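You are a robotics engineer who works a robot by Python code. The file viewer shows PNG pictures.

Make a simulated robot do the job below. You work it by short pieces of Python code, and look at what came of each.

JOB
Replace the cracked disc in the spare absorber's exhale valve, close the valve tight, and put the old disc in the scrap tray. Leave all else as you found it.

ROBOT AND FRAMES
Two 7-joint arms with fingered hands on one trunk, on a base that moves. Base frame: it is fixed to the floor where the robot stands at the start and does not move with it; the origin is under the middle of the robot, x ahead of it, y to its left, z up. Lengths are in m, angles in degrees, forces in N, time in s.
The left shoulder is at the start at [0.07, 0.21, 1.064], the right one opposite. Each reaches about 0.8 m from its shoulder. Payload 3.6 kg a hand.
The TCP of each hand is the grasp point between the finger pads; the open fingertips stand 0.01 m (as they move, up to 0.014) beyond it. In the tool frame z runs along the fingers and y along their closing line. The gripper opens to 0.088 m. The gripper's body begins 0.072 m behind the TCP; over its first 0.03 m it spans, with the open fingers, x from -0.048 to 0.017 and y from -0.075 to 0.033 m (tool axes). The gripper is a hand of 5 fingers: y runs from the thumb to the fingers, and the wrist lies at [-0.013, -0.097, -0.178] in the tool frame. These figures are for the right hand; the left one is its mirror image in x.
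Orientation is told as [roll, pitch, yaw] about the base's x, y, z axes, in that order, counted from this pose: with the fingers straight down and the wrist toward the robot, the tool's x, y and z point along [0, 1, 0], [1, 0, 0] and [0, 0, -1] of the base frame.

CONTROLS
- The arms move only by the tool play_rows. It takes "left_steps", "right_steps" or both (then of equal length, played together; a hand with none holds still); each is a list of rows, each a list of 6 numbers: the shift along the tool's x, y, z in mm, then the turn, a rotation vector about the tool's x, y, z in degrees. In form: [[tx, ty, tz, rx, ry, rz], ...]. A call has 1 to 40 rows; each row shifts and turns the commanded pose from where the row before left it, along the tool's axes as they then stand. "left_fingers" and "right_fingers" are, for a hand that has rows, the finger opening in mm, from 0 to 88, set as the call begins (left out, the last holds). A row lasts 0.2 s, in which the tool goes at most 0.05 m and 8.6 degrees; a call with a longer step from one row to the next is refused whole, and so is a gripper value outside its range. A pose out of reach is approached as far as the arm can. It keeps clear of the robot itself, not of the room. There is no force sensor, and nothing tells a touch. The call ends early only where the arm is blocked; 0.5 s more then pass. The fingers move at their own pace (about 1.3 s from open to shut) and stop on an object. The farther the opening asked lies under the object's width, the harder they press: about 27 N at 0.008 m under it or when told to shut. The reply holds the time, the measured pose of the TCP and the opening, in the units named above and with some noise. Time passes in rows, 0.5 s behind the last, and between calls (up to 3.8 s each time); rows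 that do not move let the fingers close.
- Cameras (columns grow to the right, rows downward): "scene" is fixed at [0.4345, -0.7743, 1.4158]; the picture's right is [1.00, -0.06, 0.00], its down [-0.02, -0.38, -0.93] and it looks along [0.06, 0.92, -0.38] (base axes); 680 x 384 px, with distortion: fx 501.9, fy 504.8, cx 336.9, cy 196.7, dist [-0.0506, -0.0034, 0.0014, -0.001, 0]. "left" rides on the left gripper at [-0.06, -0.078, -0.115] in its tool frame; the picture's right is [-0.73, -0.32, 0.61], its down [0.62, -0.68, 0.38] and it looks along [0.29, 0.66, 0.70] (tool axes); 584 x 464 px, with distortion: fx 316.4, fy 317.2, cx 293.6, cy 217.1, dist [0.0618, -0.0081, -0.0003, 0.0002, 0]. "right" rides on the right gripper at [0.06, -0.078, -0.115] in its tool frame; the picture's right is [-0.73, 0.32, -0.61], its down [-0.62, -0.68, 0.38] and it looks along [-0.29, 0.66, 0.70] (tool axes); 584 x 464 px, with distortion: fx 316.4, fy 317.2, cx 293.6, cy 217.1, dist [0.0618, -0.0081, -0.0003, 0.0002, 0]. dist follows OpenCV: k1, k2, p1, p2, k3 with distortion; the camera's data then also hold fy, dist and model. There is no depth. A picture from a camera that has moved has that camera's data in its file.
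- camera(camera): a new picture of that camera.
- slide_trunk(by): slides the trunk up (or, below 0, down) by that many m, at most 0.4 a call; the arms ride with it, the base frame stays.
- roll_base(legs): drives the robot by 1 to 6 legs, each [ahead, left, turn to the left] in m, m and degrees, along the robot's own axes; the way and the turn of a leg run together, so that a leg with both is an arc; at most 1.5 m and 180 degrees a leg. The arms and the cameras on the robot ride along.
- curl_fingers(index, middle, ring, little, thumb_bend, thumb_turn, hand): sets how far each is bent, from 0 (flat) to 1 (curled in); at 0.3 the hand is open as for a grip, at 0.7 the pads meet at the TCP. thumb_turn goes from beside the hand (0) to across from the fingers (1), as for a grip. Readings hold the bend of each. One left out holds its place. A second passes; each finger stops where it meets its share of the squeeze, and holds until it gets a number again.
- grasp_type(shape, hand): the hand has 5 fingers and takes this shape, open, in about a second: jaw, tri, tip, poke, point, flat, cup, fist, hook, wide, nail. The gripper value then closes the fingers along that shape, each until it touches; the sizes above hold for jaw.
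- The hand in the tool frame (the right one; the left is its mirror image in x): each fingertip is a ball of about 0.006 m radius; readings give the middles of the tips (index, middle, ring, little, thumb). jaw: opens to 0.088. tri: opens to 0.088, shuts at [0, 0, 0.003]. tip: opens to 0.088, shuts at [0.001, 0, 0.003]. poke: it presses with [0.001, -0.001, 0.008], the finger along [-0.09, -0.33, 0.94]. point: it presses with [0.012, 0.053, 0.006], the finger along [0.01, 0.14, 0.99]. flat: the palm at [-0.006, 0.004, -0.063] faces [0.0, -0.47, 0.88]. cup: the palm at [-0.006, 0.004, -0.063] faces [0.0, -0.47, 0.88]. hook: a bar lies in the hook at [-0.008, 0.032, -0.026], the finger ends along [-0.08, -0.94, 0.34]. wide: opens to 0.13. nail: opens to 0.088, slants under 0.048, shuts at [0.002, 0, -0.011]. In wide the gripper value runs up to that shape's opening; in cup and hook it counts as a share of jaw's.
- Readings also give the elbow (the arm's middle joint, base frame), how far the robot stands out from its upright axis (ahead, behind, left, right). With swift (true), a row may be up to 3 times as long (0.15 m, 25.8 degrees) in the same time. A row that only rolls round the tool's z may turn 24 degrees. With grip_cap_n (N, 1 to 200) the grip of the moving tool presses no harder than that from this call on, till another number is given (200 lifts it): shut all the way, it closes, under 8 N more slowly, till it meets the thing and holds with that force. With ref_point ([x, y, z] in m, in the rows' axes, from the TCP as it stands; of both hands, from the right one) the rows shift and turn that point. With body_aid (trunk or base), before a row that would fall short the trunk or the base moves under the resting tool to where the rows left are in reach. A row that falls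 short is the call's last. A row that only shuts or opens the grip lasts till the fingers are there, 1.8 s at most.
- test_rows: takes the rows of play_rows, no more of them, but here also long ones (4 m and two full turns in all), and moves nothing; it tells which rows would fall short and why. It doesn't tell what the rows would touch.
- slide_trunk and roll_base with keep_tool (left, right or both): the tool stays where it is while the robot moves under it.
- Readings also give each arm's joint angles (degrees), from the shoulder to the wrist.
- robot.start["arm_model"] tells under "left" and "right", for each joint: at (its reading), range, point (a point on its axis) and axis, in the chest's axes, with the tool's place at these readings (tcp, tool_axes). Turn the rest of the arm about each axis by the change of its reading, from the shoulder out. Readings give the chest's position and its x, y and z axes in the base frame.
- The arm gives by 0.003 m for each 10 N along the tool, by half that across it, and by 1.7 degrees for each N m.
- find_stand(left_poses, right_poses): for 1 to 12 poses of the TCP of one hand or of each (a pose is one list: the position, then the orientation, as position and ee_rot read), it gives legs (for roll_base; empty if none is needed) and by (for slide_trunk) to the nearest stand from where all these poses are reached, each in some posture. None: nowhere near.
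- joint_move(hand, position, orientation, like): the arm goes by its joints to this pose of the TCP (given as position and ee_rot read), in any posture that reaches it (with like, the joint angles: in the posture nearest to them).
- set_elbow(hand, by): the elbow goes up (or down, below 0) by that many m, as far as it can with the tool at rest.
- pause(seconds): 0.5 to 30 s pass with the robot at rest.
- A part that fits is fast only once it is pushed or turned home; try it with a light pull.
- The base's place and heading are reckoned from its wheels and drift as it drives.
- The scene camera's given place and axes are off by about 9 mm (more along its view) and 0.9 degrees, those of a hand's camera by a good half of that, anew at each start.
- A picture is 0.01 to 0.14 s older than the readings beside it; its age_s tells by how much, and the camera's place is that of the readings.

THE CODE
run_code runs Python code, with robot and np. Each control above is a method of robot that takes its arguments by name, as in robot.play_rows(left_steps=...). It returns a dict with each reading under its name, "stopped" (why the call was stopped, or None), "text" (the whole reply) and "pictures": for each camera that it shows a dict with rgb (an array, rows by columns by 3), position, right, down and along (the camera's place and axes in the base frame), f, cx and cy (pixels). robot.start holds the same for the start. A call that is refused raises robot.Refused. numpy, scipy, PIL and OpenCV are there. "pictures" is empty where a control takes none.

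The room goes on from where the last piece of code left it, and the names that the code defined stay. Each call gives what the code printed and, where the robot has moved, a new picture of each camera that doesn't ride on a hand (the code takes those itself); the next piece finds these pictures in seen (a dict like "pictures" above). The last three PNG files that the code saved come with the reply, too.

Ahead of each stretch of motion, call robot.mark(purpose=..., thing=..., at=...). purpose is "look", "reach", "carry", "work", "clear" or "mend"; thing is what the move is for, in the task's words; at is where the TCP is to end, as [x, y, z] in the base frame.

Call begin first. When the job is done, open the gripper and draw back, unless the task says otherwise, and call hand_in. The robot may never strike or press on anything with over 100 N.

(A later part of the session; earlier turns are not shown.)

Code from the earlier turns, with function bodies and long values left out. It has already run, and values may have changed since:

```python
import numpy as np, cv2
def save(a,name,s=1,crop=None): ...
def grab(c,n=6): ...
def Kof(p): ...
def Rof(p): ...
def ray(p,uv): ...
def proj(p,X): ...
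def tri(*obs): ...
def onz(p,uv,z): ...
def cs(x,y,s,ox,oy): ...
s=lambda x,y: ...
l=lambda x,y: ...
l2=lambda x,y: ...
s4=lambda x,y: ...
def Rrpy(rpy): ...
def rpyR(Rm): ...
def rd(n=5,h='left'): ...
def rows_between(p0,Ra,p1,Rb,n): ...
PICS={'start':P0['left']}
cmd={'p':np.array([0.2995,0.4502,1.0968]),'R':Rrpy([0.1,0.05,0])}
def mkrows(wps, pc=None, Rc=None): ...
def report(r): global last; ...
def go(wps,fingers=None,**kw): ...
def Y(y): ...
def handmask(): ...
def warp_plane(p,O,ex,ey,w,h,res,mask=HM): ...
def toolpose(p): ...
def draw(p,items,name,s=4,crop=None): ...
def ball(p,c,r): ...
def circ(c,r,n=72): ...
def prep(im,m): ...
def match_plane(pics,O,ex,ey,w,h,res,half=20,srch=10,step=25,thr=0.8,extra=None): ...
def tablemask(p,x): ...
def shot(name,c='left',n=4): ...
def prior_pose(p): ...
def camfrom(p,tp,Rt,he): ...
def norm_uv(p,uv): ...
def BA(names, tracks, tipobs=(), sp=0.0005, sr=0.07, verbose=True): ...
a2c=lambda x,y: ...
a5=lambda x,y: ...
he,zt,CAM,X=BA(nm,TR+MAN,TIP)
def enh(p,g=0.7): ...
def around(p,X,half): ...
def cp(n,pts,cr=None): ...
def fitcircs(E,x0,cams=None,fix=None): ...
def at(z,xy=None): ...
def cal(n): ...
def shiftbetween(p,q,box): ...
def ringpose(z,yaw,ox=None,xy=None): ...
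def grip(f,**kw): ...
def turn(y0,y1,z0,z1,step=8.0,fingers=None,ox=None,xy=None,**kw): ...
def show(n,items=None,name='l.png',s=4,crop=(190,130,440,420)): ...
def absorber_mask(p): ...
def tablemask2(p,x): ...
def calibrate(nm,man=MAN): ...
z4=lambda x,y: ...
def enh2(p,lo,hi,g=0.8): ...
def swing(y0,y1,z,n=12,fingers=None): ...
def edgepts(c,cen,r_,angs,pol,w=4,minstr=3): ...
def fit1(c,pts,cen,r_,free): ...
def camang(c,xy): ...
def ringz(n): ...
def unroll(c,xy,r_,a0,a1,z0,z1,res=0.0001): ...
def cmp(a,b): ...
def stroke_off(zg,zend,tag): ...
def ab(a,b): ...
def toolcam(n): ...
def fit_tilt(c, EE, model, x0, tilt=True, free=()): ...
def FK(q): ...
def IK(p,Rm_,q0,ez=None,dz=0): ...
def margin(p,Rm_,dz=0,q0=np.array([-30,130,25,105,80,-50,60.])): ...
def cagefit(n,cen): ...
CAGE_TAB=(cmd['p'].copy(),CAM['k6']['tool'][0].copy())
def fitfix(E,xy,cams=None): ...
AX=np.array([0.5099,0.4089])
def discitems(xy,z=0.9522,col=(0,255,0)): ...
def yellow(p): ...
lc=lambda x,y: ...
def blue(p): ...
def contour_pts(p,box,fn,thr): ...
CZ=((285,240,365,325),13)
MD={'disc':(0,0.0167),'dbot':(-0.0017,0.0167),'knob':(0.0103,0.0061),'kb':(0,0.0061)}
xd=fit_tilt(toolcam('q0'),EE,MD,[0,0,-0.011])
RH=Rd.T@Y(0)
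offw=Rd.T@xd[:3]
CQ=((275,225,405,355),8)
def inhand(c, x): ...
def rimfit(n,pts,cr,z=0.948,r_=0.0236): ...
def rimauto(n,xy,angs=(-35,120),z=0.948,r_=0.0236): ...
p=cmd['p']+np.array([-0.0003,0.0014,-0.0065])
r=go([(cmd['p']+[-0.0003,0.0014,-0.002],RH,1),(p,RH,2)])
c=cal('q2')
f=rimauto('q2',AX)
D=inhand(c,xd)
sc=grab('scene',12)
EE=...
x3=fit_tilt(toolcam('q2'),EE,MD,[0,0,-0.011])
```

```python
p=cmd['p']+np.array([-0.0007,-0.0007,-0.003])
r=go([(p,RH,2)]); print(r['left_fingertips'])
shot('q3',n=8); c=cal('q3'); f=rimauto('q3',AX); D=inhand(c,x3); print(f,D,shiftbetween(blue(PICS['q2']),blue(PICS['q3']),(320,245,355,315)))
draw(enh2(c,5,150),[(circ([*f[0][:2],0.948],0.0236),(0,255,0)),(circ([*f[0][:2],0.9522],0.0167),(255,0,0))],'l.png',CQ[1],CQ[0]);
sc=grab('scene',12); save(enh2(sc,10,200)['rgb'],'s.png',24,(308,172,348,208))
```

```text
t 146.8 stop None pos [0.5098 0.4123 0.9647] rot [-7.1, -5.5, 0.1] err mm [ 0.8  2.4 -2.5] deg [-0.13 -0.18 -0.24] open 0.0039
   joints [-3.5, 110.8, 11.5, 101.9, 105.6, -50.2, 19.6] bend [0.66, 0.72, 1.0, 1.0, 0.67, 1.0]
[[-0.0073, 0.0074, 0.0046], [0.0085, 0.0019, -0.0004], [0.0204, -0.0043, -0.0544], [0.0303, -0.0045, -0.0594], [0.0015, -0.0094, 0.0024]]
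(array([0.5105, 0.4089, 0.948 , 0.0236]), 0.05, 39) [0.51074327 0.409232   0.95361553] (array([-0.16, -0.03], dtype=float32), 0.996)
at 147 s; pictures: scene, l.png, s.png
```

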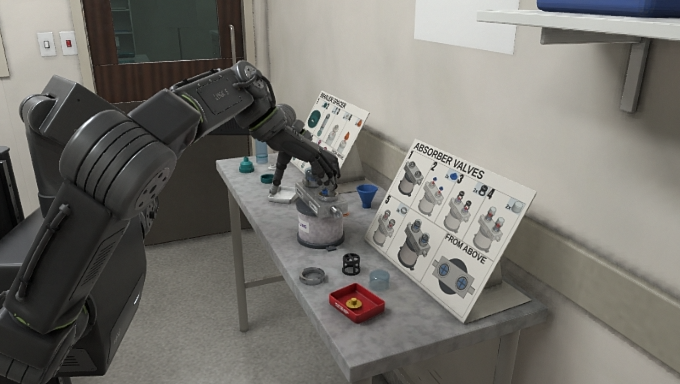

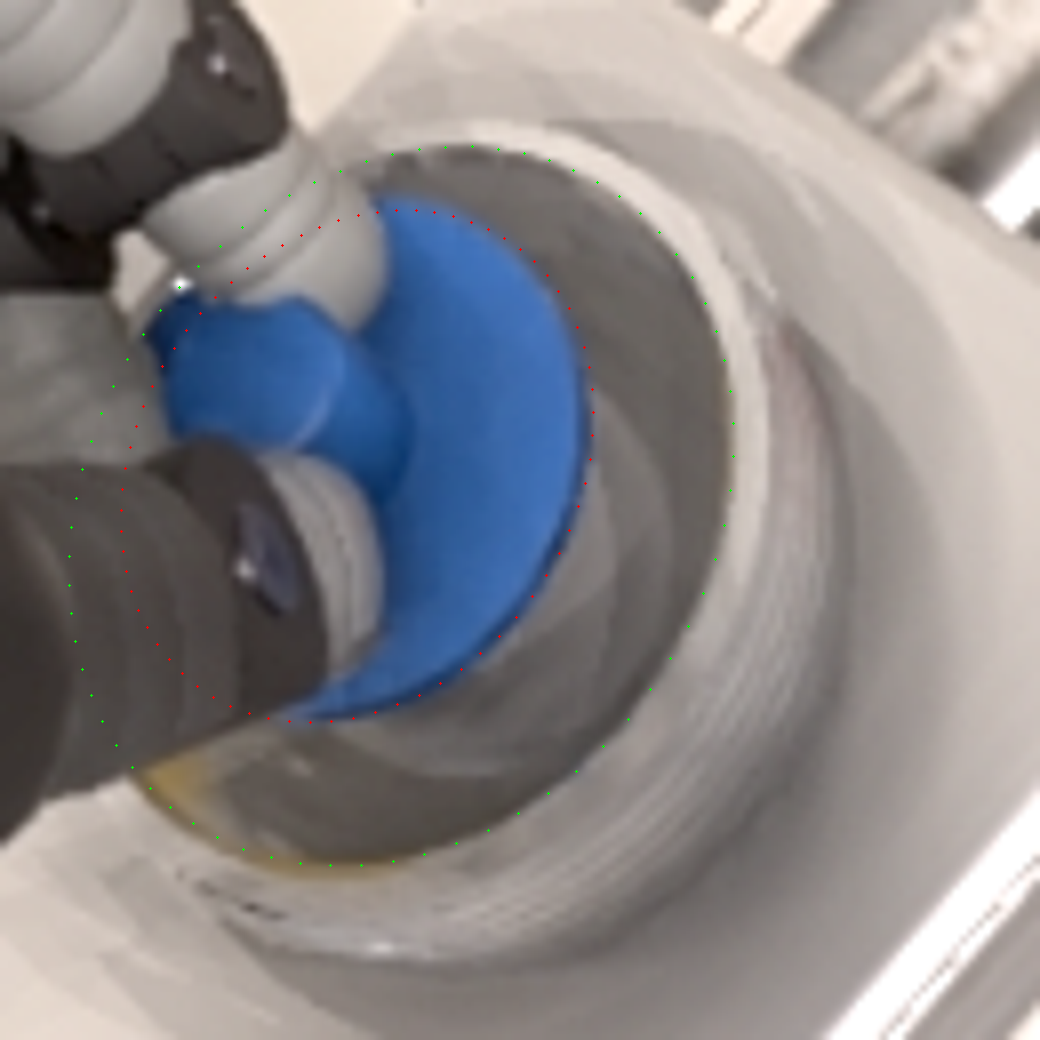

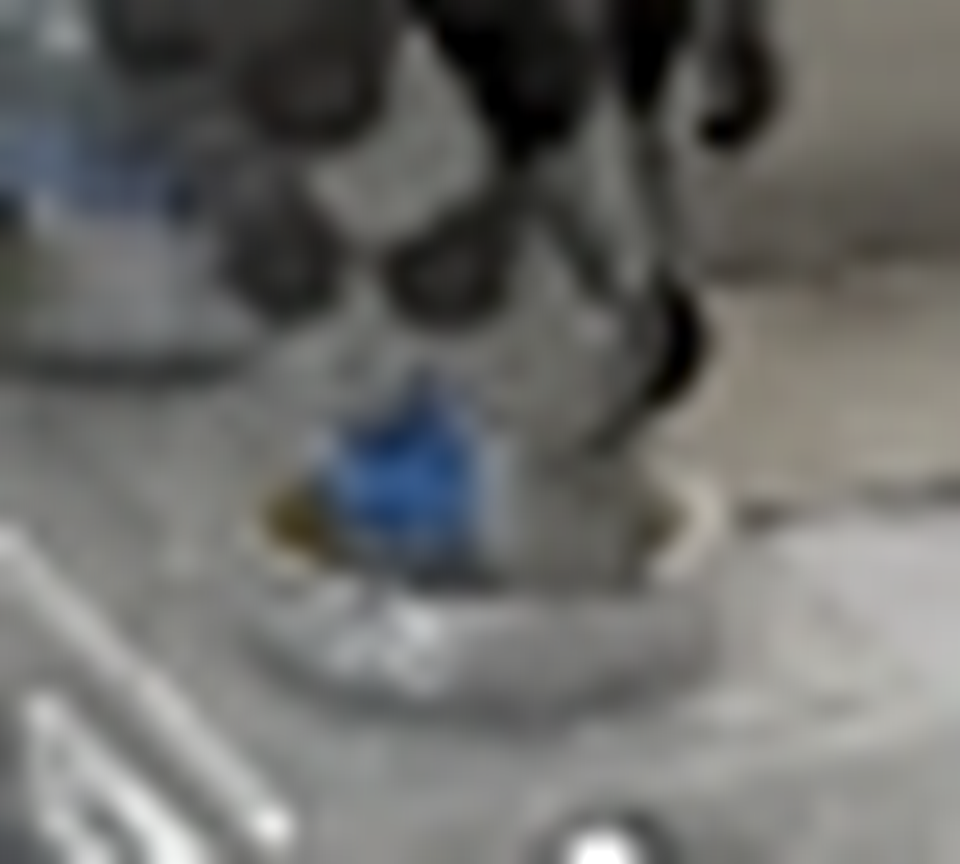

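```python
p=cmd['p']+np.array([0,0,-0.0018])
r=go([(p,RH,2)]); print(r['left_fingertips'])
shot('q4',n=6); c=cal('q4'); f=rimauto('q4',AX); print(f,inhand(c,x3),shiftbetween(blue(PICS['q3']),blue(PICS['q4']),(320,245,355,315)))
im1=draw(enh2(c,5,150),[(circ([*f[0][:2],0.948],0.0236),(0,255,0)),(circ([*f[0][:2],0.9522],0.0167),(255,0,0))],None,6,CQ[0]);
robot.mark(purpose='clear',thing='new disc',at=at(0.995).tolist())
r=grip(18)
shot('q5',n=6); c=cal('q5'); f=rimauto('q5',AX)
im2=draw(enh2(c,5,150),[(circ([*f[0][:2],0.948],0.0236),(0,255,0)),(circ([*f[0][:2],0.9522],0.0167),(255,0,0))],None,6,CQ[0]);
save(np.hstack([im1,im2]),'w.png')
```

```text
t 147.4 stop None pos [0.5081 0.4106 0.9641] rot [-7.1, -5.6, 0.1] err mm [-0.9  0.7 -1.3] deg [-0.13 -0.28 -0.24] open 0.0038
   joints [-3.5, 110.8, 11.4, 102.2, 105.3, -50.0, 19.9] bend [0.66, 0.72, 1.0, 1.0, 0.67, 1.0]
[[-0.008, 0.0088, 0.0041], [0.0085, 0.0019, -0.0004], [0.0204, -0.0043, -0.0544], [0.0303, -0.0045, -0.0594], [0.0005, -0.008, 0.0017]]
(array([0.5095, 0.4083, 0.948 , 0.0236]), 0.03, 39) [0.50925256 0.40800513 0.95274032] (array([-0.23,  0.01], dtype=float32), 0.996)
t 149.1 stop None pos [0.5067 0.4109 0.9625] rot [-7.0, -5.7, 0.2] err mm [-2.3  1.  -2.9] deg [-0.03 -0.38 -0.13] open 0.0185
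   joints [-3.3, 110.6, 11.1, 102.4, 105.1, -49.9, 20.0] bend [0.61, 0.61, 0.96, 0.98, 0.61, 1.0]
   tips [[-0.0066, 0.0151, 0.0042], [0.0072, 0.0155, 0.0032], [0.0206, -0.0056, -0.0479], [0.0313, -0.0074, -0.0544], [-0.0008, -0.0184, 0.0031]]
at 149 s; pictures: scene, w.png
```

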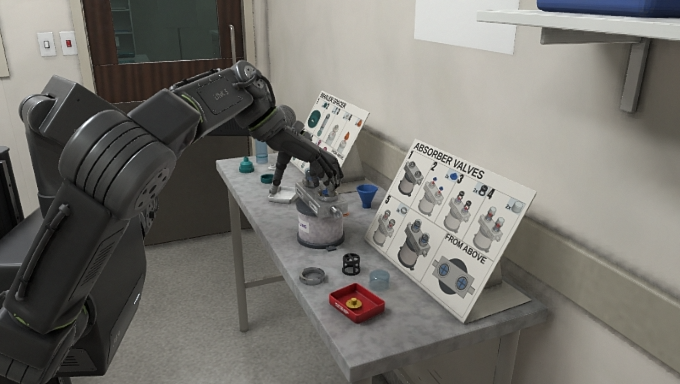

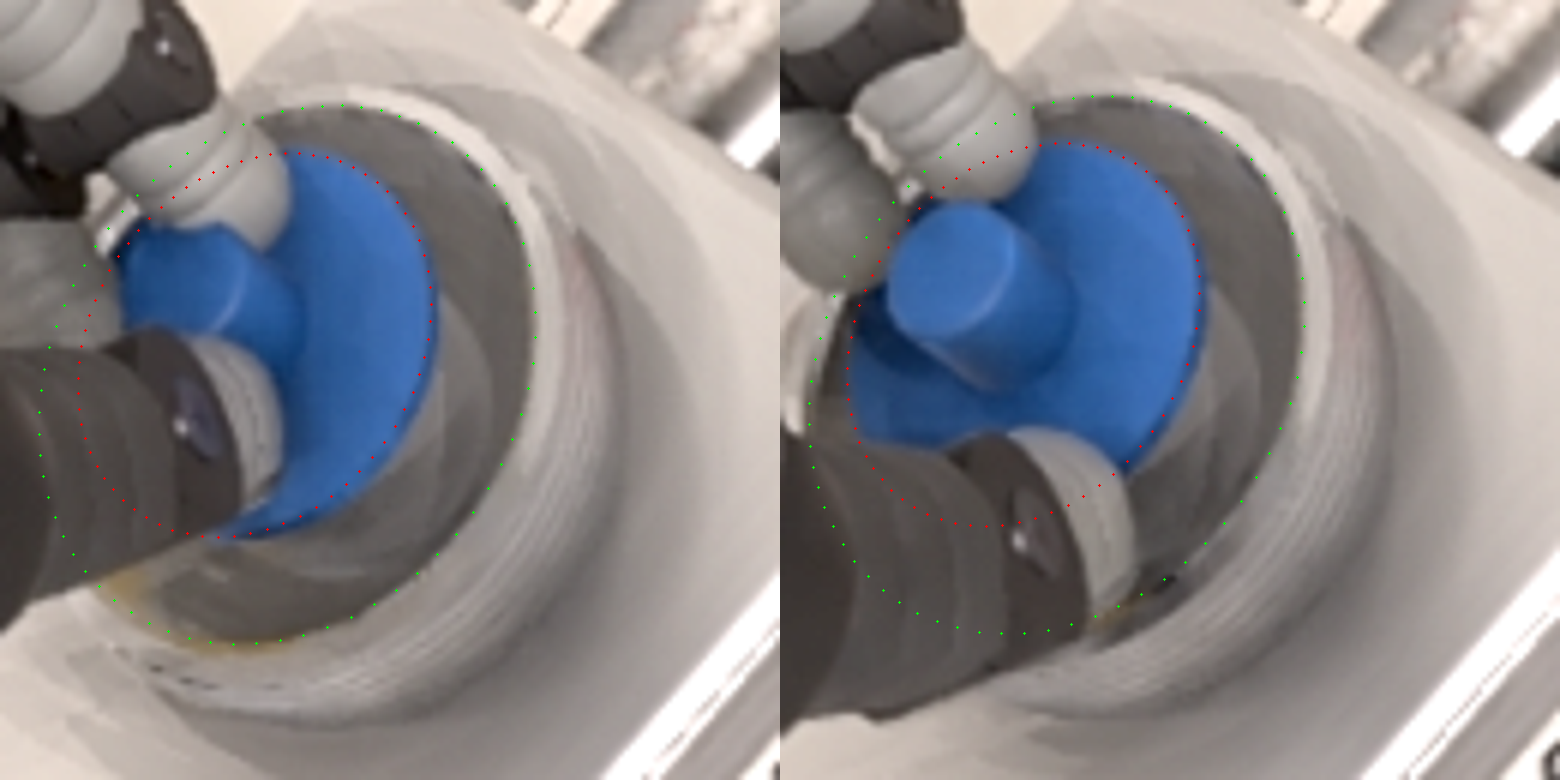

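```python
p=cmd['p'].copy()
r=go([(p+[0,0,0.008],RH,2),(at(0.998),Y(0),3)],fingers=24)
shot('q6',n=6); c=cal('q6'); f=rimauto('q6',AX); print(f)
draw(enh2(c,5,150),[(circ([*f[0][:2],0.948],0.0236),(0,255,0))]+discitems(f[0][:2],col=(255,0,0)),'l.png',7,(280,220,420,360));
```

```text
t 150.9 stop None pos [0.5088 0.4111 0.996 ] rot [-0.6, 0.1, -0.2] err mm [-1.1  2.2 -2. ] deg [-0.6  0.1 -0.2] open 0.0218
   joints [-8.7, 120.2, 16.6, 96.8, 110.7, -56.4, 17.0] bend [0.59, 0.59, 0.95, 0.96, 0.6, 1.0]
(array([0.5102, 0.4089, 0.948 , 0.0236]), 0.07, 39)
at 151 s; pictures: scene, l.png
```

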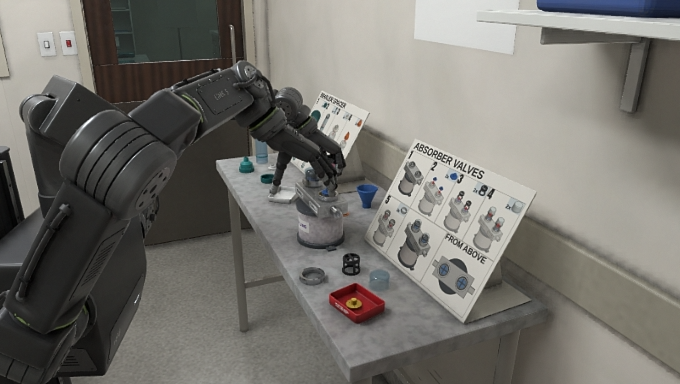

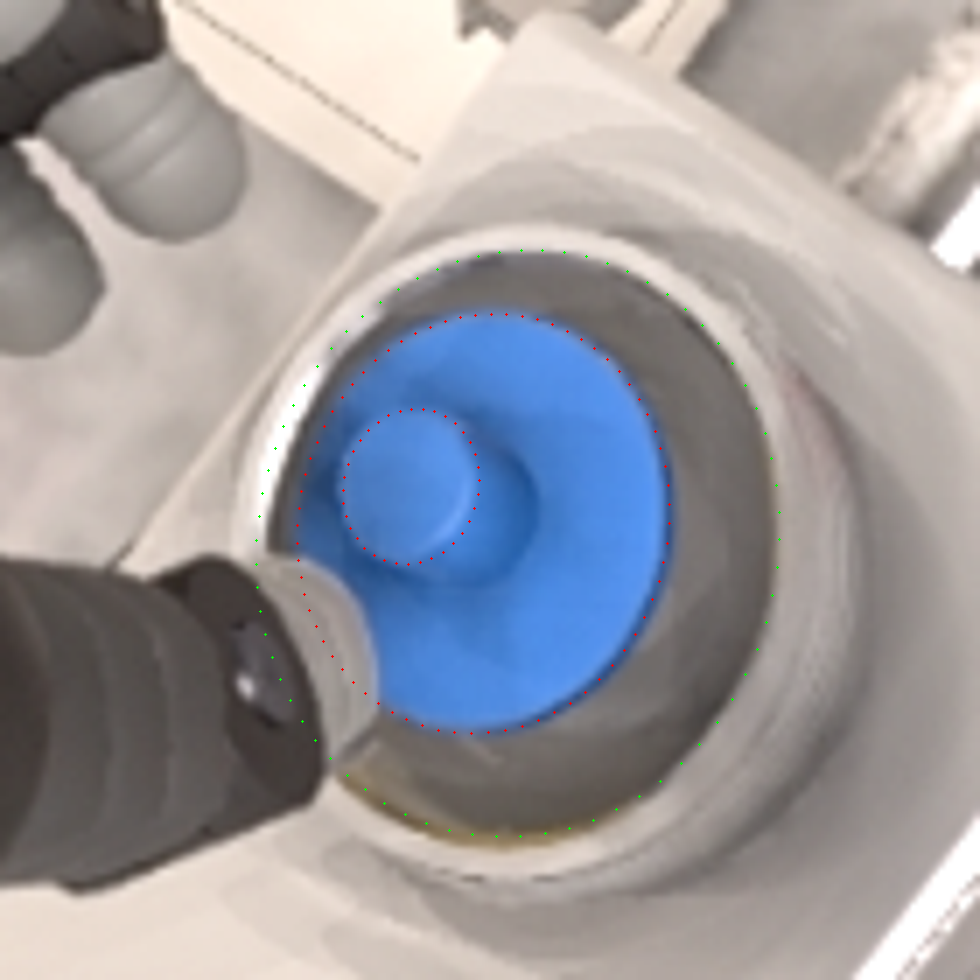

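```python
print(CAGE_TAB)
cg=CAGE_TAB[1][:2]+np.array([0.0005,-0.0012])
robot.mark(purpose='reach',thing='cage of the exhale valve',at=[*cg.tolist(),0.834])
w=[([0.528,0.35,0.995],Y(2),2),([0.553,0.285,0.935],Y(4),3),([cg[0]+0.001,cg[1]-0.001,0.88],Y(5),2),([cg[0]+0.001,cg[1]-0.001,0.856],Y(5),2)]
rows,_,_=mkrows(w+[([*cg,0.83],Y(5),2)]); t=robot.test_rows(left_steps=rows)['text']; print(t)
r=go(w,fingers=58)
shot('r0',n=6); c=cal('r0'); f,pc=cagefit('r0',[*cg,0.834]); print(f,c['tool'][0])
draw(enh2(c,5,150),[(circ(f[0][:3],0.0207),(0,255,0)),(circ([*f[0][:2],0.798],0.022),(255,0,0))],'l.png',6,(260,210,430,380));
```

```text
(array([0.56 , 0.277, 0.835]), array([0.55752502, 0.27830152, 0.83392427]))
every row is in reach
left fingertips at the last pose, as now bent (base frame): [[0.576, 0.273, 0.825], [0.575, 0.288, 0.825], [0.549, 0.299, 0.876], [0.548, 0.309, 0.88], [0.538, 0.277, 0.826]]
t 153.3 stop None pos [0.5563 0.2765 0.8549] rot [-0.2, 0.3, 5.2] err mm [-2.7  0.4 -1.1] deg [-0.23  0.28  0.2 ] open 0.0605
   joints [-37.8, 135.2, 26.5, 108.8, 80.6, -39.5, 67.2] bend [0.43, 0.44, 0.95, 0.96, 0.42, 0.99]
(array([0.5578, 0.2772, 0.834 , 0.0207]), 0.04, 24) [0.55633724 0.27629685 0.85451841]
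at 153 s; pictures: scene, l.png
```

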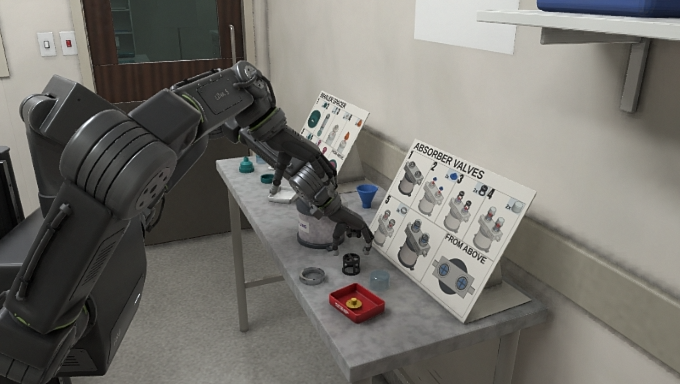

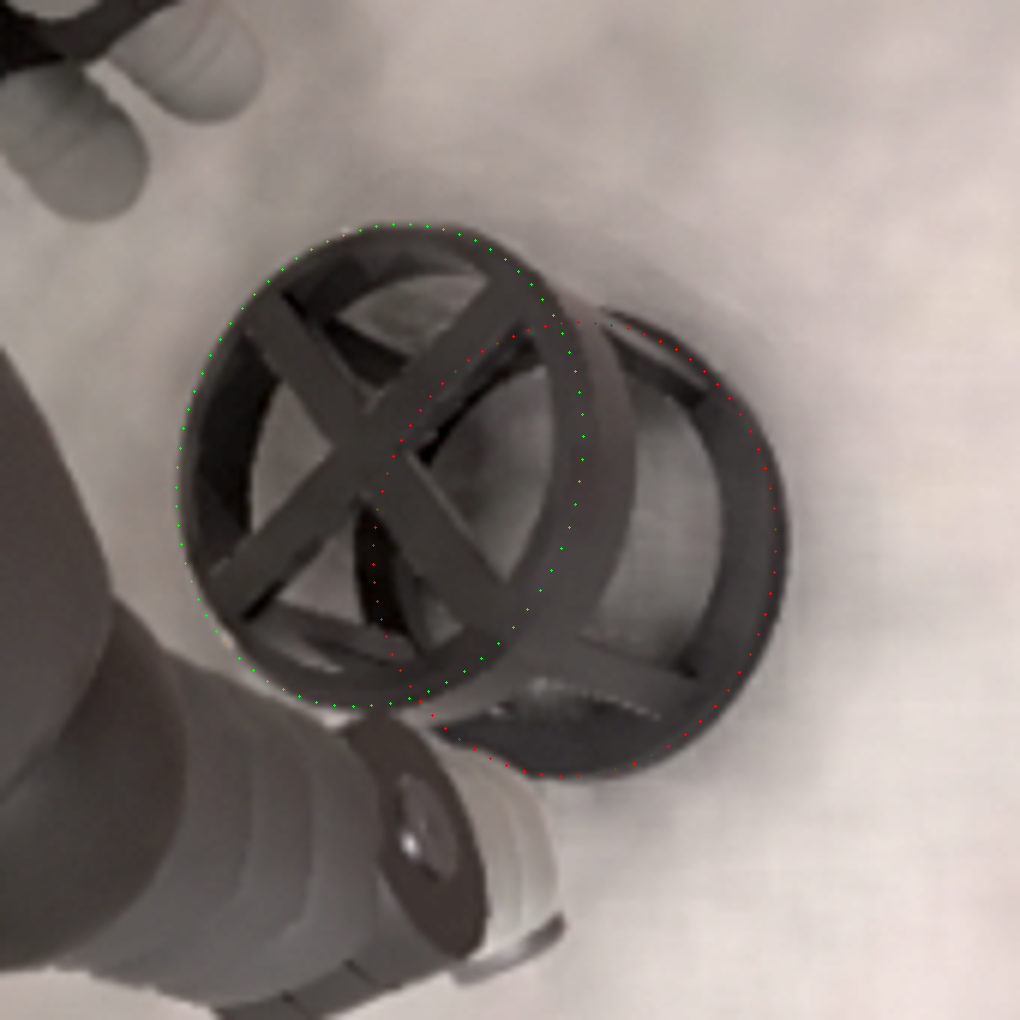

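```python
C0=((260,210,430,380),6)
EF={'top':cp('r0',[(178,490),(195,390),(250,295),(330,237),(410,222),(480,240),(535,285),(215,630),(290,692),(350,707)],C0),
    'fo':cp('r0',[(745,405),(780,475),(790,550),(775,635),(730,710),(660,762),(590,779),(540,775)],C0),
    'fo2':cp('r0',[(612,312),(660,327),(705,360)],C0),
    'fi':cp('r0',[(700,405),(719,470),(720,540),(705,615),(675,660)],C0),
    'fi2':cp('r0',[(430,465),(470,410),(530,370),(385,520),(385,560),(402,625)],C0)}
for k in ('top',): print(fit1(CAM['r0'],[u for _,u in EF[k]],[0.5578,0.2772,0.834],0.0207,'xyz'))
for k in ('fo','fo2','fi','fi2'): print(k,fit1(CAM['r0'],[u for _,u in EF[k]],[0.5578,0.2772,0.798],0.022,'r'),fit1(CAM['r0'],[u for _,u in EF[k]],[0.5578,0.2772,0.798],0.022,'zr'))
tgt=np.array([f[0][0],f[0][1]+0.0004,0.8338])
p=cmd['p']+(tgt-c['tool'][0])
r=go([(p+[0,0,0.006],Y(5),2),(p,Y(5),2)],fingers=52); print(r['left_fingertips'])
shot('r1',n=6); c=cal('r1'); f,pc=cagefit('r1',[*cg,0.834]); print(f,c['tool'][0])
```

```text
(array([0.5575, 0.2767, 0.8348, 0.0207]), 0.06, 10)
fo (array([0.5578, 0.2772, 0.798 , 0.023 ]), 0.27, 8) (array([0.5578, 0.2772, 0.7948, 0.022 ]), 0.11, 8)
fo2 (array([0.5578, 0.2772, 0.798 , 0.0232]), 0.16, 3) (array([0.5578, 0.2772, 0.7998, 0.023 ]), 0.05, 3)
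fi (array([0.5578, 0.2772, 0.798 , 0.0168]), 0.27, 5) (array([0.5578, 0.2772, 0.81  , 0.022 ]), 0.05, 5)
fi2 (array([0.5578, 0.2772, 0.798 , 0.0189]), 1.49, 6) (array([0.5578, 0.2772, 0.8072, 0.0147]), 0.73, 6)
t 154.5 stop None pos [0.5596 0.2796 0.8334] rot [-0.2, 0.3, 5.2] err mm [-0.9  2.2 -1.9] deg [-0.23  0.28  0.2 ] open 0.0523
   joints [-40.7, 135.4, 26.0, 108.3, 76.9, -37.7, 70.0] bend [0.46, 0.46, 0.95, 0.96, 0.47, 0.99]
[[-0.0071, 0.0321, 0.0044], [0.0068, 0.0327, 0.0026], [0.0206, -0.0058, -0.0453], [0.0308, -0.0068, -0.0514], [-0.0001, -0.0328, 0.0024]]
(array([0.5577, 0.2774, 0.834 , 0.0207]), 0.05, 24) [0.55944108 0.27895016 0.83427497]
at 155 s; pictures: scene
```

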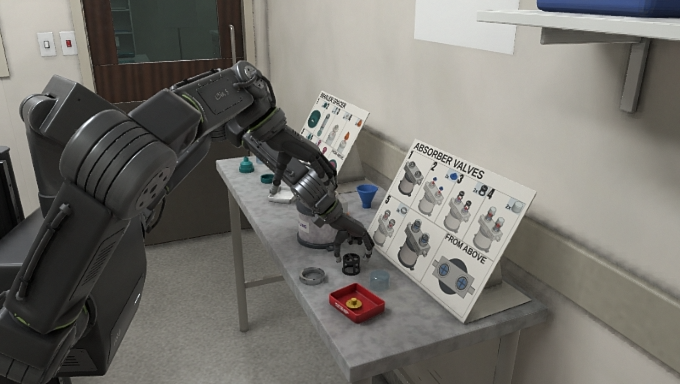

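```python
p=cmd['p']+np.array([-0.0018,-0.0015,0])
r=go([(p,Y(5),1)],fingers=48)
r=grip(0,grip_cap_n=8)
shot('r2',n=6); c=cal('r2'); f,pc=cagefit('r2',[*cg,0.834]); print(f,c['tool'][0])
robot.mark(purpose='carry',thing='cage of the exhale valve',at=at(0.9704).tolist())
w=[(p+[0,0,0.03],Y(5),2),([0.555,0.283,0.94],Y(5),2),([0.538,0.325,1.015],Y(5),3),(at(1.018,AX+[0.001,-0.001]),Y(5),3),(at(1.008,AX+[0.001,-0.001]),Y(5),1)]
rows,_,_=mkrows(w); print(np.abs(rows).max(0))
if r['left_opening']>0.025:
    r=go(w); print(r['left_fingertips'])
    shot('r3',n=8); c=cal('r3'); print(c['tool'][0])
    draw(enh2(c,5,150,0.7),[],'l.png',6,(260,210,430,380));
```

```text
t 155.4 stop None pos [0.559  0.2781 0.8338] rot [-0.2, 0.3, 5.2] err mm [ 0.3  2.2 -1.5] deg [-0.23  0.28  0.2 ] open 0.0474
   joints [-40.6, 135.3, 26.0, 108.8, 76.5, -37.9, 70.5] bend [0.48, 0.48, 0.95, 0.96, 0.49, 1.0]
t 157.1 stop None pos [0.559  0.2781 0.8338] rot [-0.2, 0.3, 5.2] err mm [ 0.3  2.2 -1.5] deg [-0.23  0.28  0.2 ] open 0.0345
   joints [-40.6, 135.3, 26.0, 108.8, 76.5, -37.9, 70.5] bend [0.54, 0.55, 0.99, 1.0, 0.55, 1.0]
   tips [[-0.0067, 0.0242, 0.0029], [0.007, 0.023, 0.0038], [0.0211, -0.0069, -0.052], [0.0299, -0.0067, -0.0576], [0.0003, -0.0255, 0.0021]]
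(array([0.5601, 0.2782, 0.834 , 0.0207]), 0.04, 24) [0.55842645 0.27858592 0.83442964]
[28.31548703  6.59055508 37.35920565  0.          0.          0.        ]
t 159.8 stop None pos [0.5105 0.4105 1.0067] rot [-0.3, 0.2, 5.1] err mm [-0.4  2.6 -1.3] deg [-0.32  0.17  0.1 ] open 0.0345
   joints [-13.3, 116.8, 26.8, 96.9, 102.4, -63.7, 25.9] bend [0.54, 0.55, 1.0, 1.0, 0.55, 1.0]
[[-0.0067, 0.0242, 0.0029], [0.0066, 0.0221, 0.0028], [0.0213, -0.0038, -0.0547], [0.0304, -0.0064, -0.0594], [0.0003, -0.0255, 0.0021]]
[0.5102994  0.41032561 1.00650931]
at 160 s; pictures: scene, l.png
```

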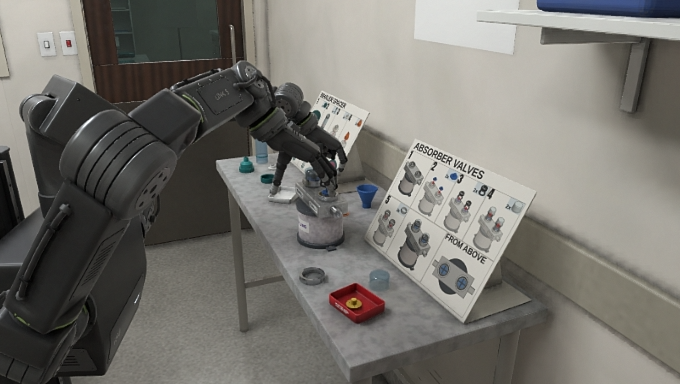

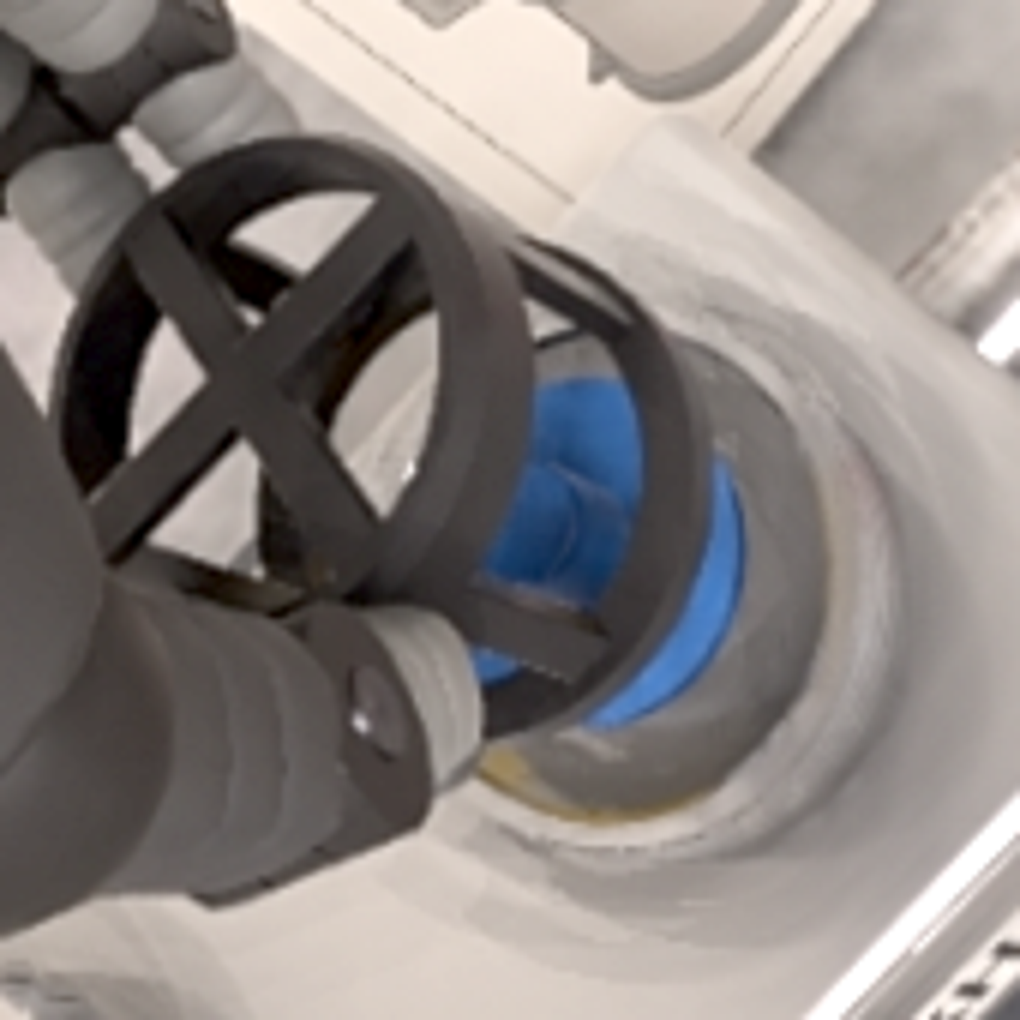

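```python
def cage_inhand(n,ztop=0.0,H=0.036,guess=(0,-0.0005),gf=None,pol=1,verbose=True):
    c=toolcam(n); cen=[*guess,ztop]; a0=camang(c,guess)
    for it in range(2):
        pc=edgepts(c,cen,0.0207,a0+np.r_[np.arange(100,136,3),np.arange(195,230,3)],1,w=5,minstr=3); ft=fit1(c,pc,cen,0.0207,'xy'); cen=ft[0][:3]
    cf=[*(gf if gf is not None else cen[:2]),ztop-H]
    for it in range(2):
        pf=edgepts(c,cf,0.0228,a0+np.arange(-5,112,3),1,w=4,minstr=3); ff=fit1(c,pf,cf,0.0228,'xy'); cf=ff[0][:3]
    if verbose: print(n,'top',ft,'foot',ff)
    return cen,cf,pc,pf
for n in ('k1','k2','k4','k5','k6','r1','r2','r3'):
    if n in('k1','k2'):
        c=toolcam(n); pc=edgepts(c,[0,0,0.9704-CAM[n]['tool'][0][2]],0.0207,camang(c,(0,0))+np.r_[np.arange(100,136,3),np.arange(195,230,3)],1,w=5); print(n,fit1(c,pc,[0,0,0.9704-CAM[n]['tool'][0][2]],0.0207,'xy')); continue
    ct,cf,pc,pf=cage_inhand(n)
im=draw(enh2(toolcam('r3'),5,150,0.7),[(circ(ct,0.0207),(0,255,0)),(circ(cf,0.0228),(255,0,0))],None,6,(260,210,430,380))
for u in np.vstack([pc,pf]): cv2.circle(im,tuple(((u+0.5-[260,210])*6).astype(int)),3,(255,255,0),1)
save(im,'l.png')
print(rimauto('r3',AX,angs=(-20,100)))
```

```text
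k1 (array([ 0.0007, -0.0019,  0.0028,  0.0207]), 0.26, 16)
k2 (array([ 0.0005, -0.0015, -0.    ,  0.0207]), 0.43, 19)
k4 top (array([ 0.    , -0.0026,  0.    ,  0.0207]), 0.63, 24) foot (array([ 0.0005, -0.0019, -0.036 ,  0.0228]), 0.1, 39)
k5 top (array([ 0.0002, -0.0023,  0.    ,  0.0207]), 0.58, 22) foot (array([ 0.0005, -0.0018, -0.036 ,  0.0228]), 0.11, 39)
k6 top (array([ 0.0001, -0.0023,  0.    ,  0.0207]), 0.5, 24) foot (array([ 0.0004, -0.0013, -0.036 ,  0.0228]), 0.05, 39)
r1 top (array([-0.0022, -0.0019,  0.    ,  0.0207]), 0.18, 24) foot (array([-0.002 , -0.0017, -0.036 ,  0.0228]), 0.08, 39)
r2 top (array([ 0.0006, -0.0021,  0.    ,  0.0207]), 0.44, 24) foot (array([ 0.0012, -0.0012, -0.036 ,  0.0228]), 0.1, 39)
r3 top (array([ 0.0008, -0.0022,  0.    ,  0.0207]), 0.42, 24) foot (array([ 0.0012, -0.0014, -0.036 ,  0.0228]), 0.25, 37)
(array([0.5095, 0.4092, 0.948 , 0.0236]), 0.06, 30)
at 160 s; pictures: l.png
```

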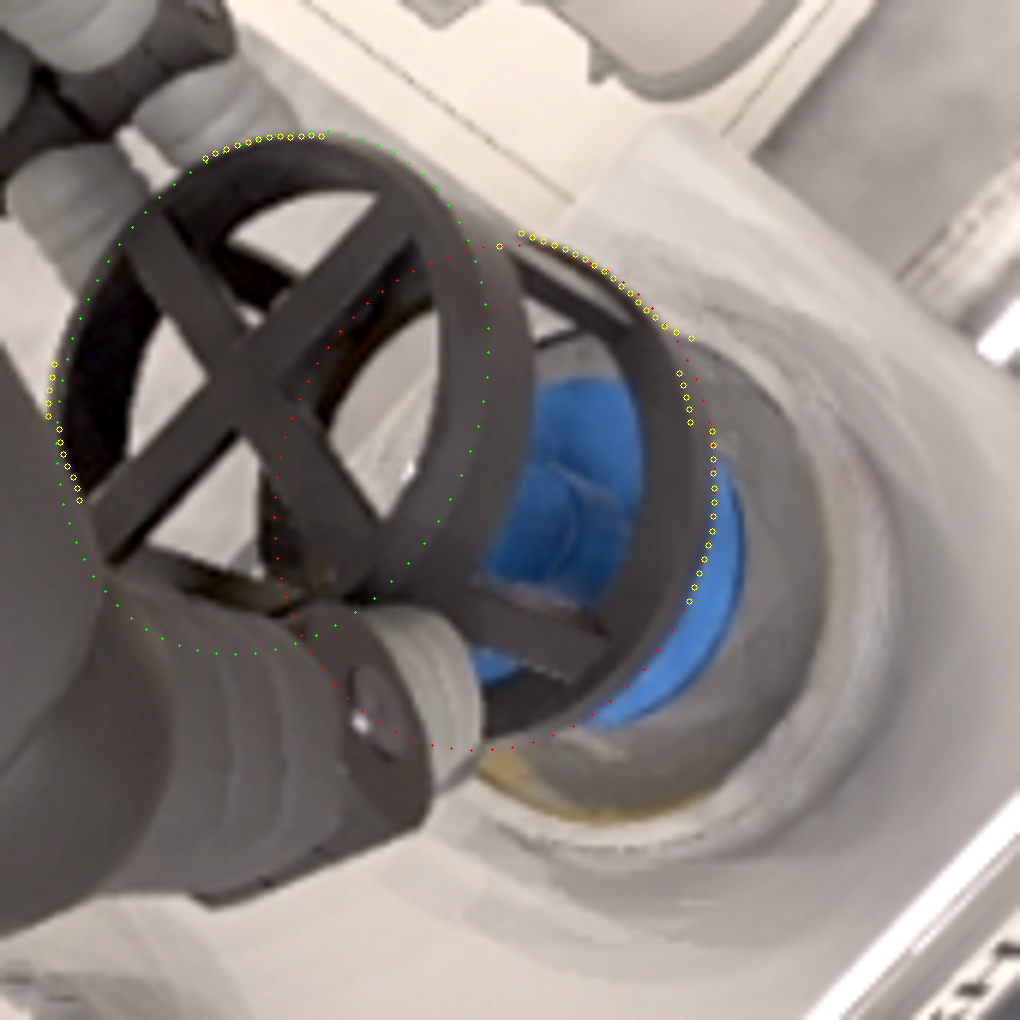

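```python
FOOT=np.array([0.0012,-0.0013,-0.036])
def footerr(n,pt=None,angs=(-20,100)):
    c=CAM[n]; f=rimauto(n,AX,angs=angs); F=inhand(c,FOOT if pt is None else pt); e=F[:2]-f[0][:2]; print(n,'rim',f,'foot',F.round(4),'err mm',(e*1000).round(2)); return e,F,f[0][:2]
e,F,rc=footerr('r3')
p=cmd['p']+np.array([-e[0],-e[1],0.9555-F[2]])
r=go([(p+[0,0,0.005],Y(5),2),(p,Y(5),1)])
shot('r4',n=8); c=cal('r4'); e,F,rc=footerr('r4'); cage_inhand('r4')
draw(enh2(c,5,150,0.7),[(circ([*rc,0.948],0.0236),(0,255,0)),(circ([*rc,F[2]],0.0228),(255,0,0))],'l.png',6,(260,210,430,380));
```

```text
r3 rim (array([0.5095, 0.4092, 0.948 , 0.0236]), 0.06, 30) foot [0.5115 0.409  0.9705] err mm [ 1.99 -0.22]
t 161.0 stop None pos [0.5087 0.4108 0.991 ] rot [-0.2, 0.3, 5.2] err mm [-0.2  2.7 -2. ] deg [-0.23  0.28  0.2 ] open 0.0345
   joints [-13.0, 115.3, 25.5, 99.1, 100.2, -62.6, 27.2] bend [0.54, 0.55, 1.0, 1.0, 0.55, 1.0]
r4 rim (array([0.5098, 0.409 , 0.948 , 0.0236]), 0.11, 25) foot [0.5095 0.4091 0.9555] err mm [-0.25  0.08]
r4 top (array([ 0.0007, -0.0023,  0.    ,  0.0207]), 0.44, 24) foot (array([ 0.0011, -0.0022, -0.036 ,  0.0228]), 0.6, 36)
at 161 s; pictures: scene, l.png
```

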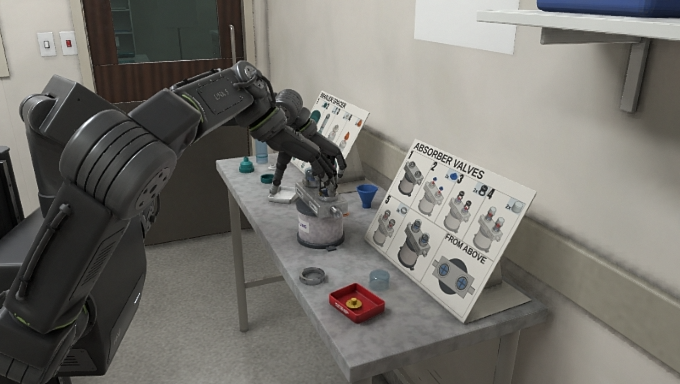

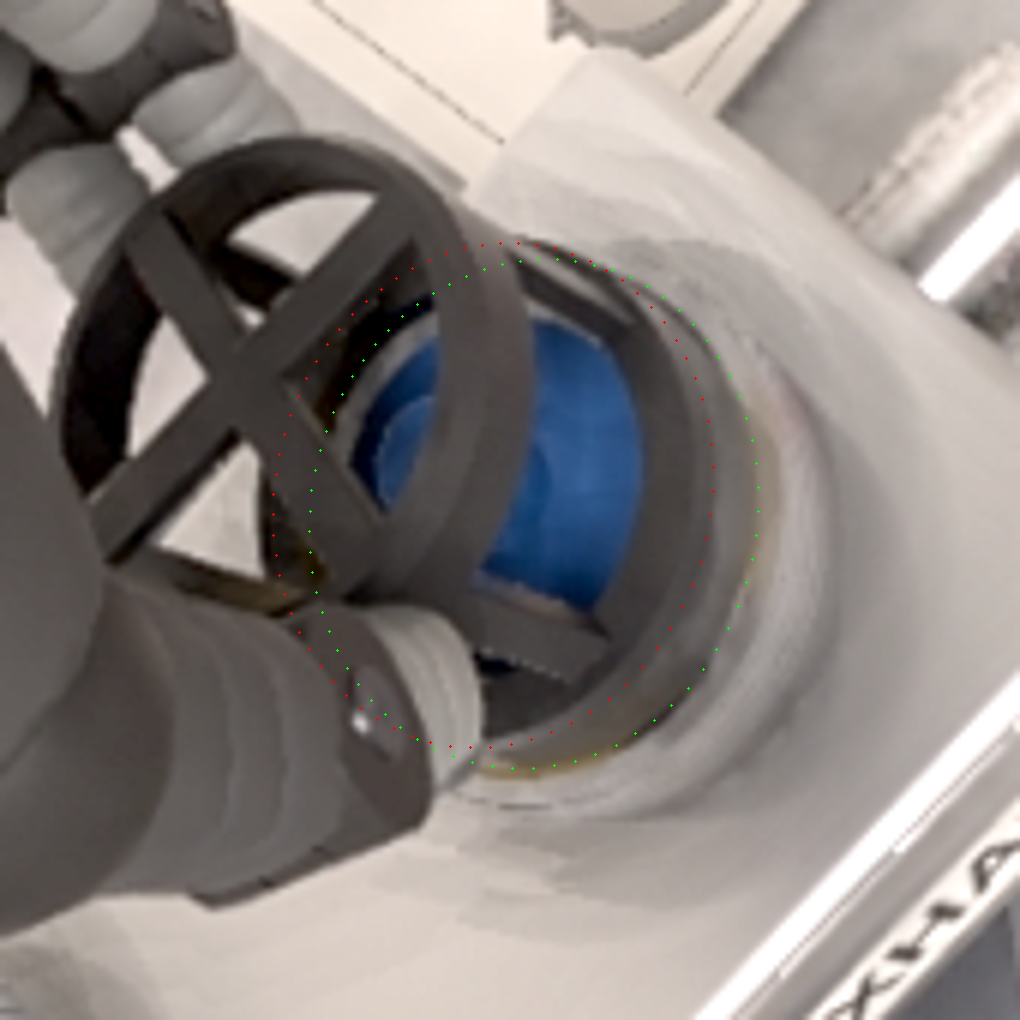

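```python
p=cmd['p']+np.array([0.0004,0,-0.011])
r=go([(p,Y(5),4)])
shot('r5',n=8); c=cal('r5'); e,F,rc=footerr('r5'); print(shiftbetween(PICS['r4'],PICS['r5'],(272,235,340,300)))
draw(enh2(c,5,150,0.7),[(circ([*rc,0.948],0.0236),(0,255,0))]+discitems(rc,col=(255,0,0)),'l.png',6,(260,210,430,380));
```

```text
t 162.2 stop None pos [0.5084 0.411  0.9788] rot [-0.2, 0.3, 5.2] err mm [-0.9  2.9 -3.2] deg [-0.23  0.28  0.2 ] open 0.0345
   joints [-13.3, 114.3, 24.6, 100.2, 98.8, -61.5, 28.0] bend [0.54, 0.55, 1.0, 1.0, 0.55, 1.0]
r5 rim (array([0.5094, 0.4091, 0.948 , 0.0236]), 0.05, 30) foot [0.5095 0.41   0.9429] err mm [0.05 0.93]
(array([-0.36,  0.07], dtype=float32), 0.956)
at 162 s; pictures: scene, l.png
```

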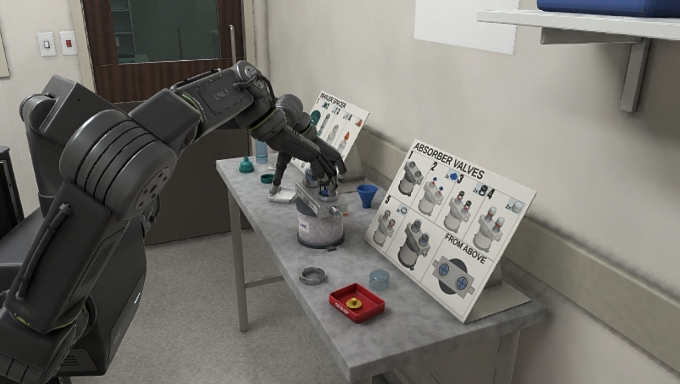

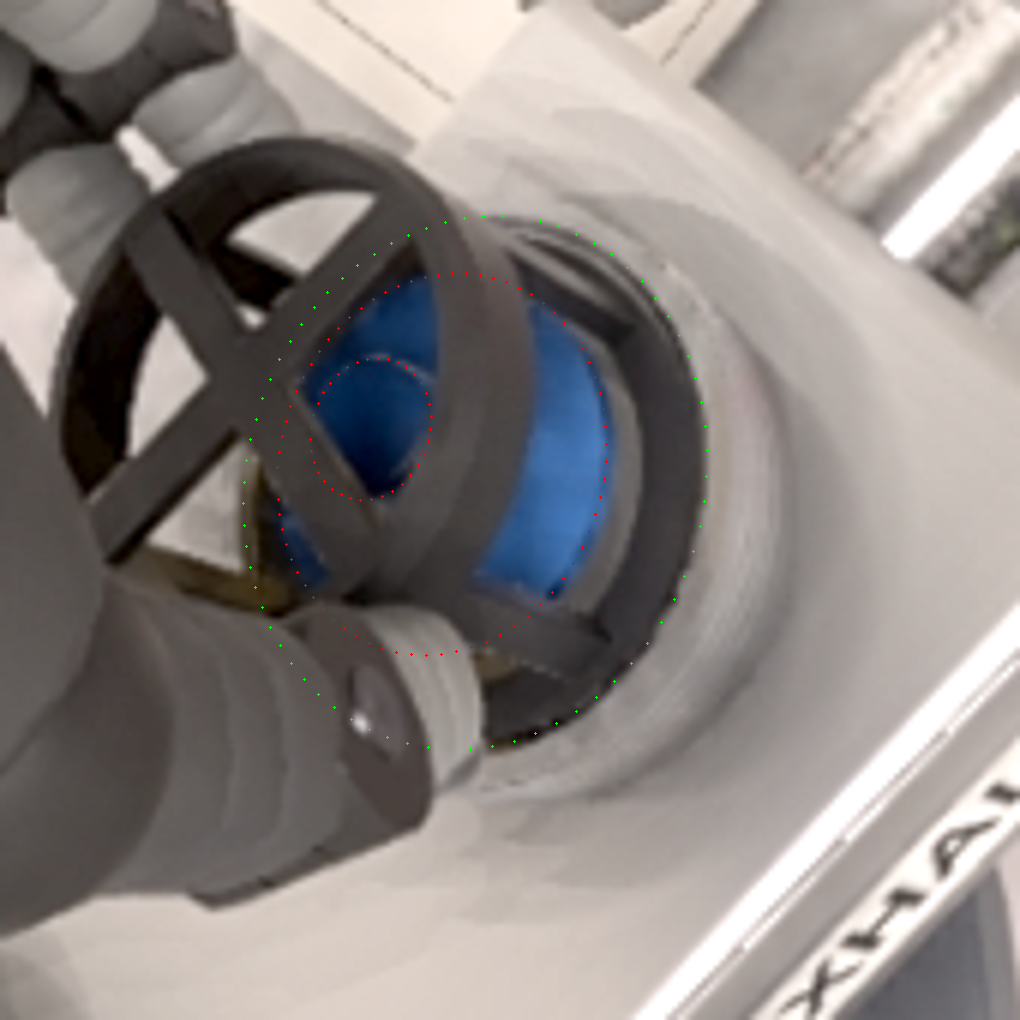

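```python
p=cmd['p']+np.array([0,-0.0006,-0.0103])
r=go([(p,Y(5),4)])
shot('r6',n=8); c=cal('r6'); e,F,rc=footerr('r6'); print(shiftbetween(PICS['r5'],PICS['r6'],(272,235,340,300))); cage_inhand('r6')
print('k1 rim',rimauto('k1',AX,angs=(-20,100)),'k2 rim',rimauto('k2',AX,angs=(-20,100)))
im1=draw(enh2(c,5,150,0.7),[(circ([*rc,0.948],0.0236),(0,255,0)),(circ([*rc,0.9704],0.0207),(255,0,0))],None,5,(255,205,415,365));
rk=rimauto('k2',AX,angs=(-20,100))[0][:2]
im2=draw(enh2(CAM['k2'],5,150,0.7),[(circ([*rk,0.948],0.0236),(0,255,0)),(circ([*rk,0.9704],0.0207),(255,0,0))],None,5,(255,205,415,365));
save(np.hstack([im1,im2]),'w.png')
```

```text
t 163.3 stop None pos [0.509  0.4098 0.9703] rot [-0.2, 0.2, 5.2] err mm [-0.3  2.3 -1.4] deg [-0.22  0.18  0.2 ] open 0.0345
   joints [-13.6, 113.7, 23.9, 101.3, 97.5, -60.5, 29.0] bend [0.54, 0.55, 1.0, 1.0, 0.54, 1.0]
r6 rim (array([0.5099, 0.4089, 0.948 , 0.0236]), 0.24, 30) foot [0.5099 0.4083 0.9344] err mm [-0.01 -0.58]
(array([-0.57, -0.1 ], dtype=float32), 0.884)
r6 top (array([ 0.0007, -0.0024,  0.    ,  0.0207]), 0.48, 24) foot (array([-0.0019, -0.0041, -0.036 ,  0.0228]), 0.48, 26)
k1 rim (array([0.5099, 0.4093, 0.948 , 0.0236]), 0.14, 22) k2 rim (array([0.5096, 0.4097, 0.948 , 0.0236]), 0.13, 30)
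at 163 s; pictures: scene, w.png
```

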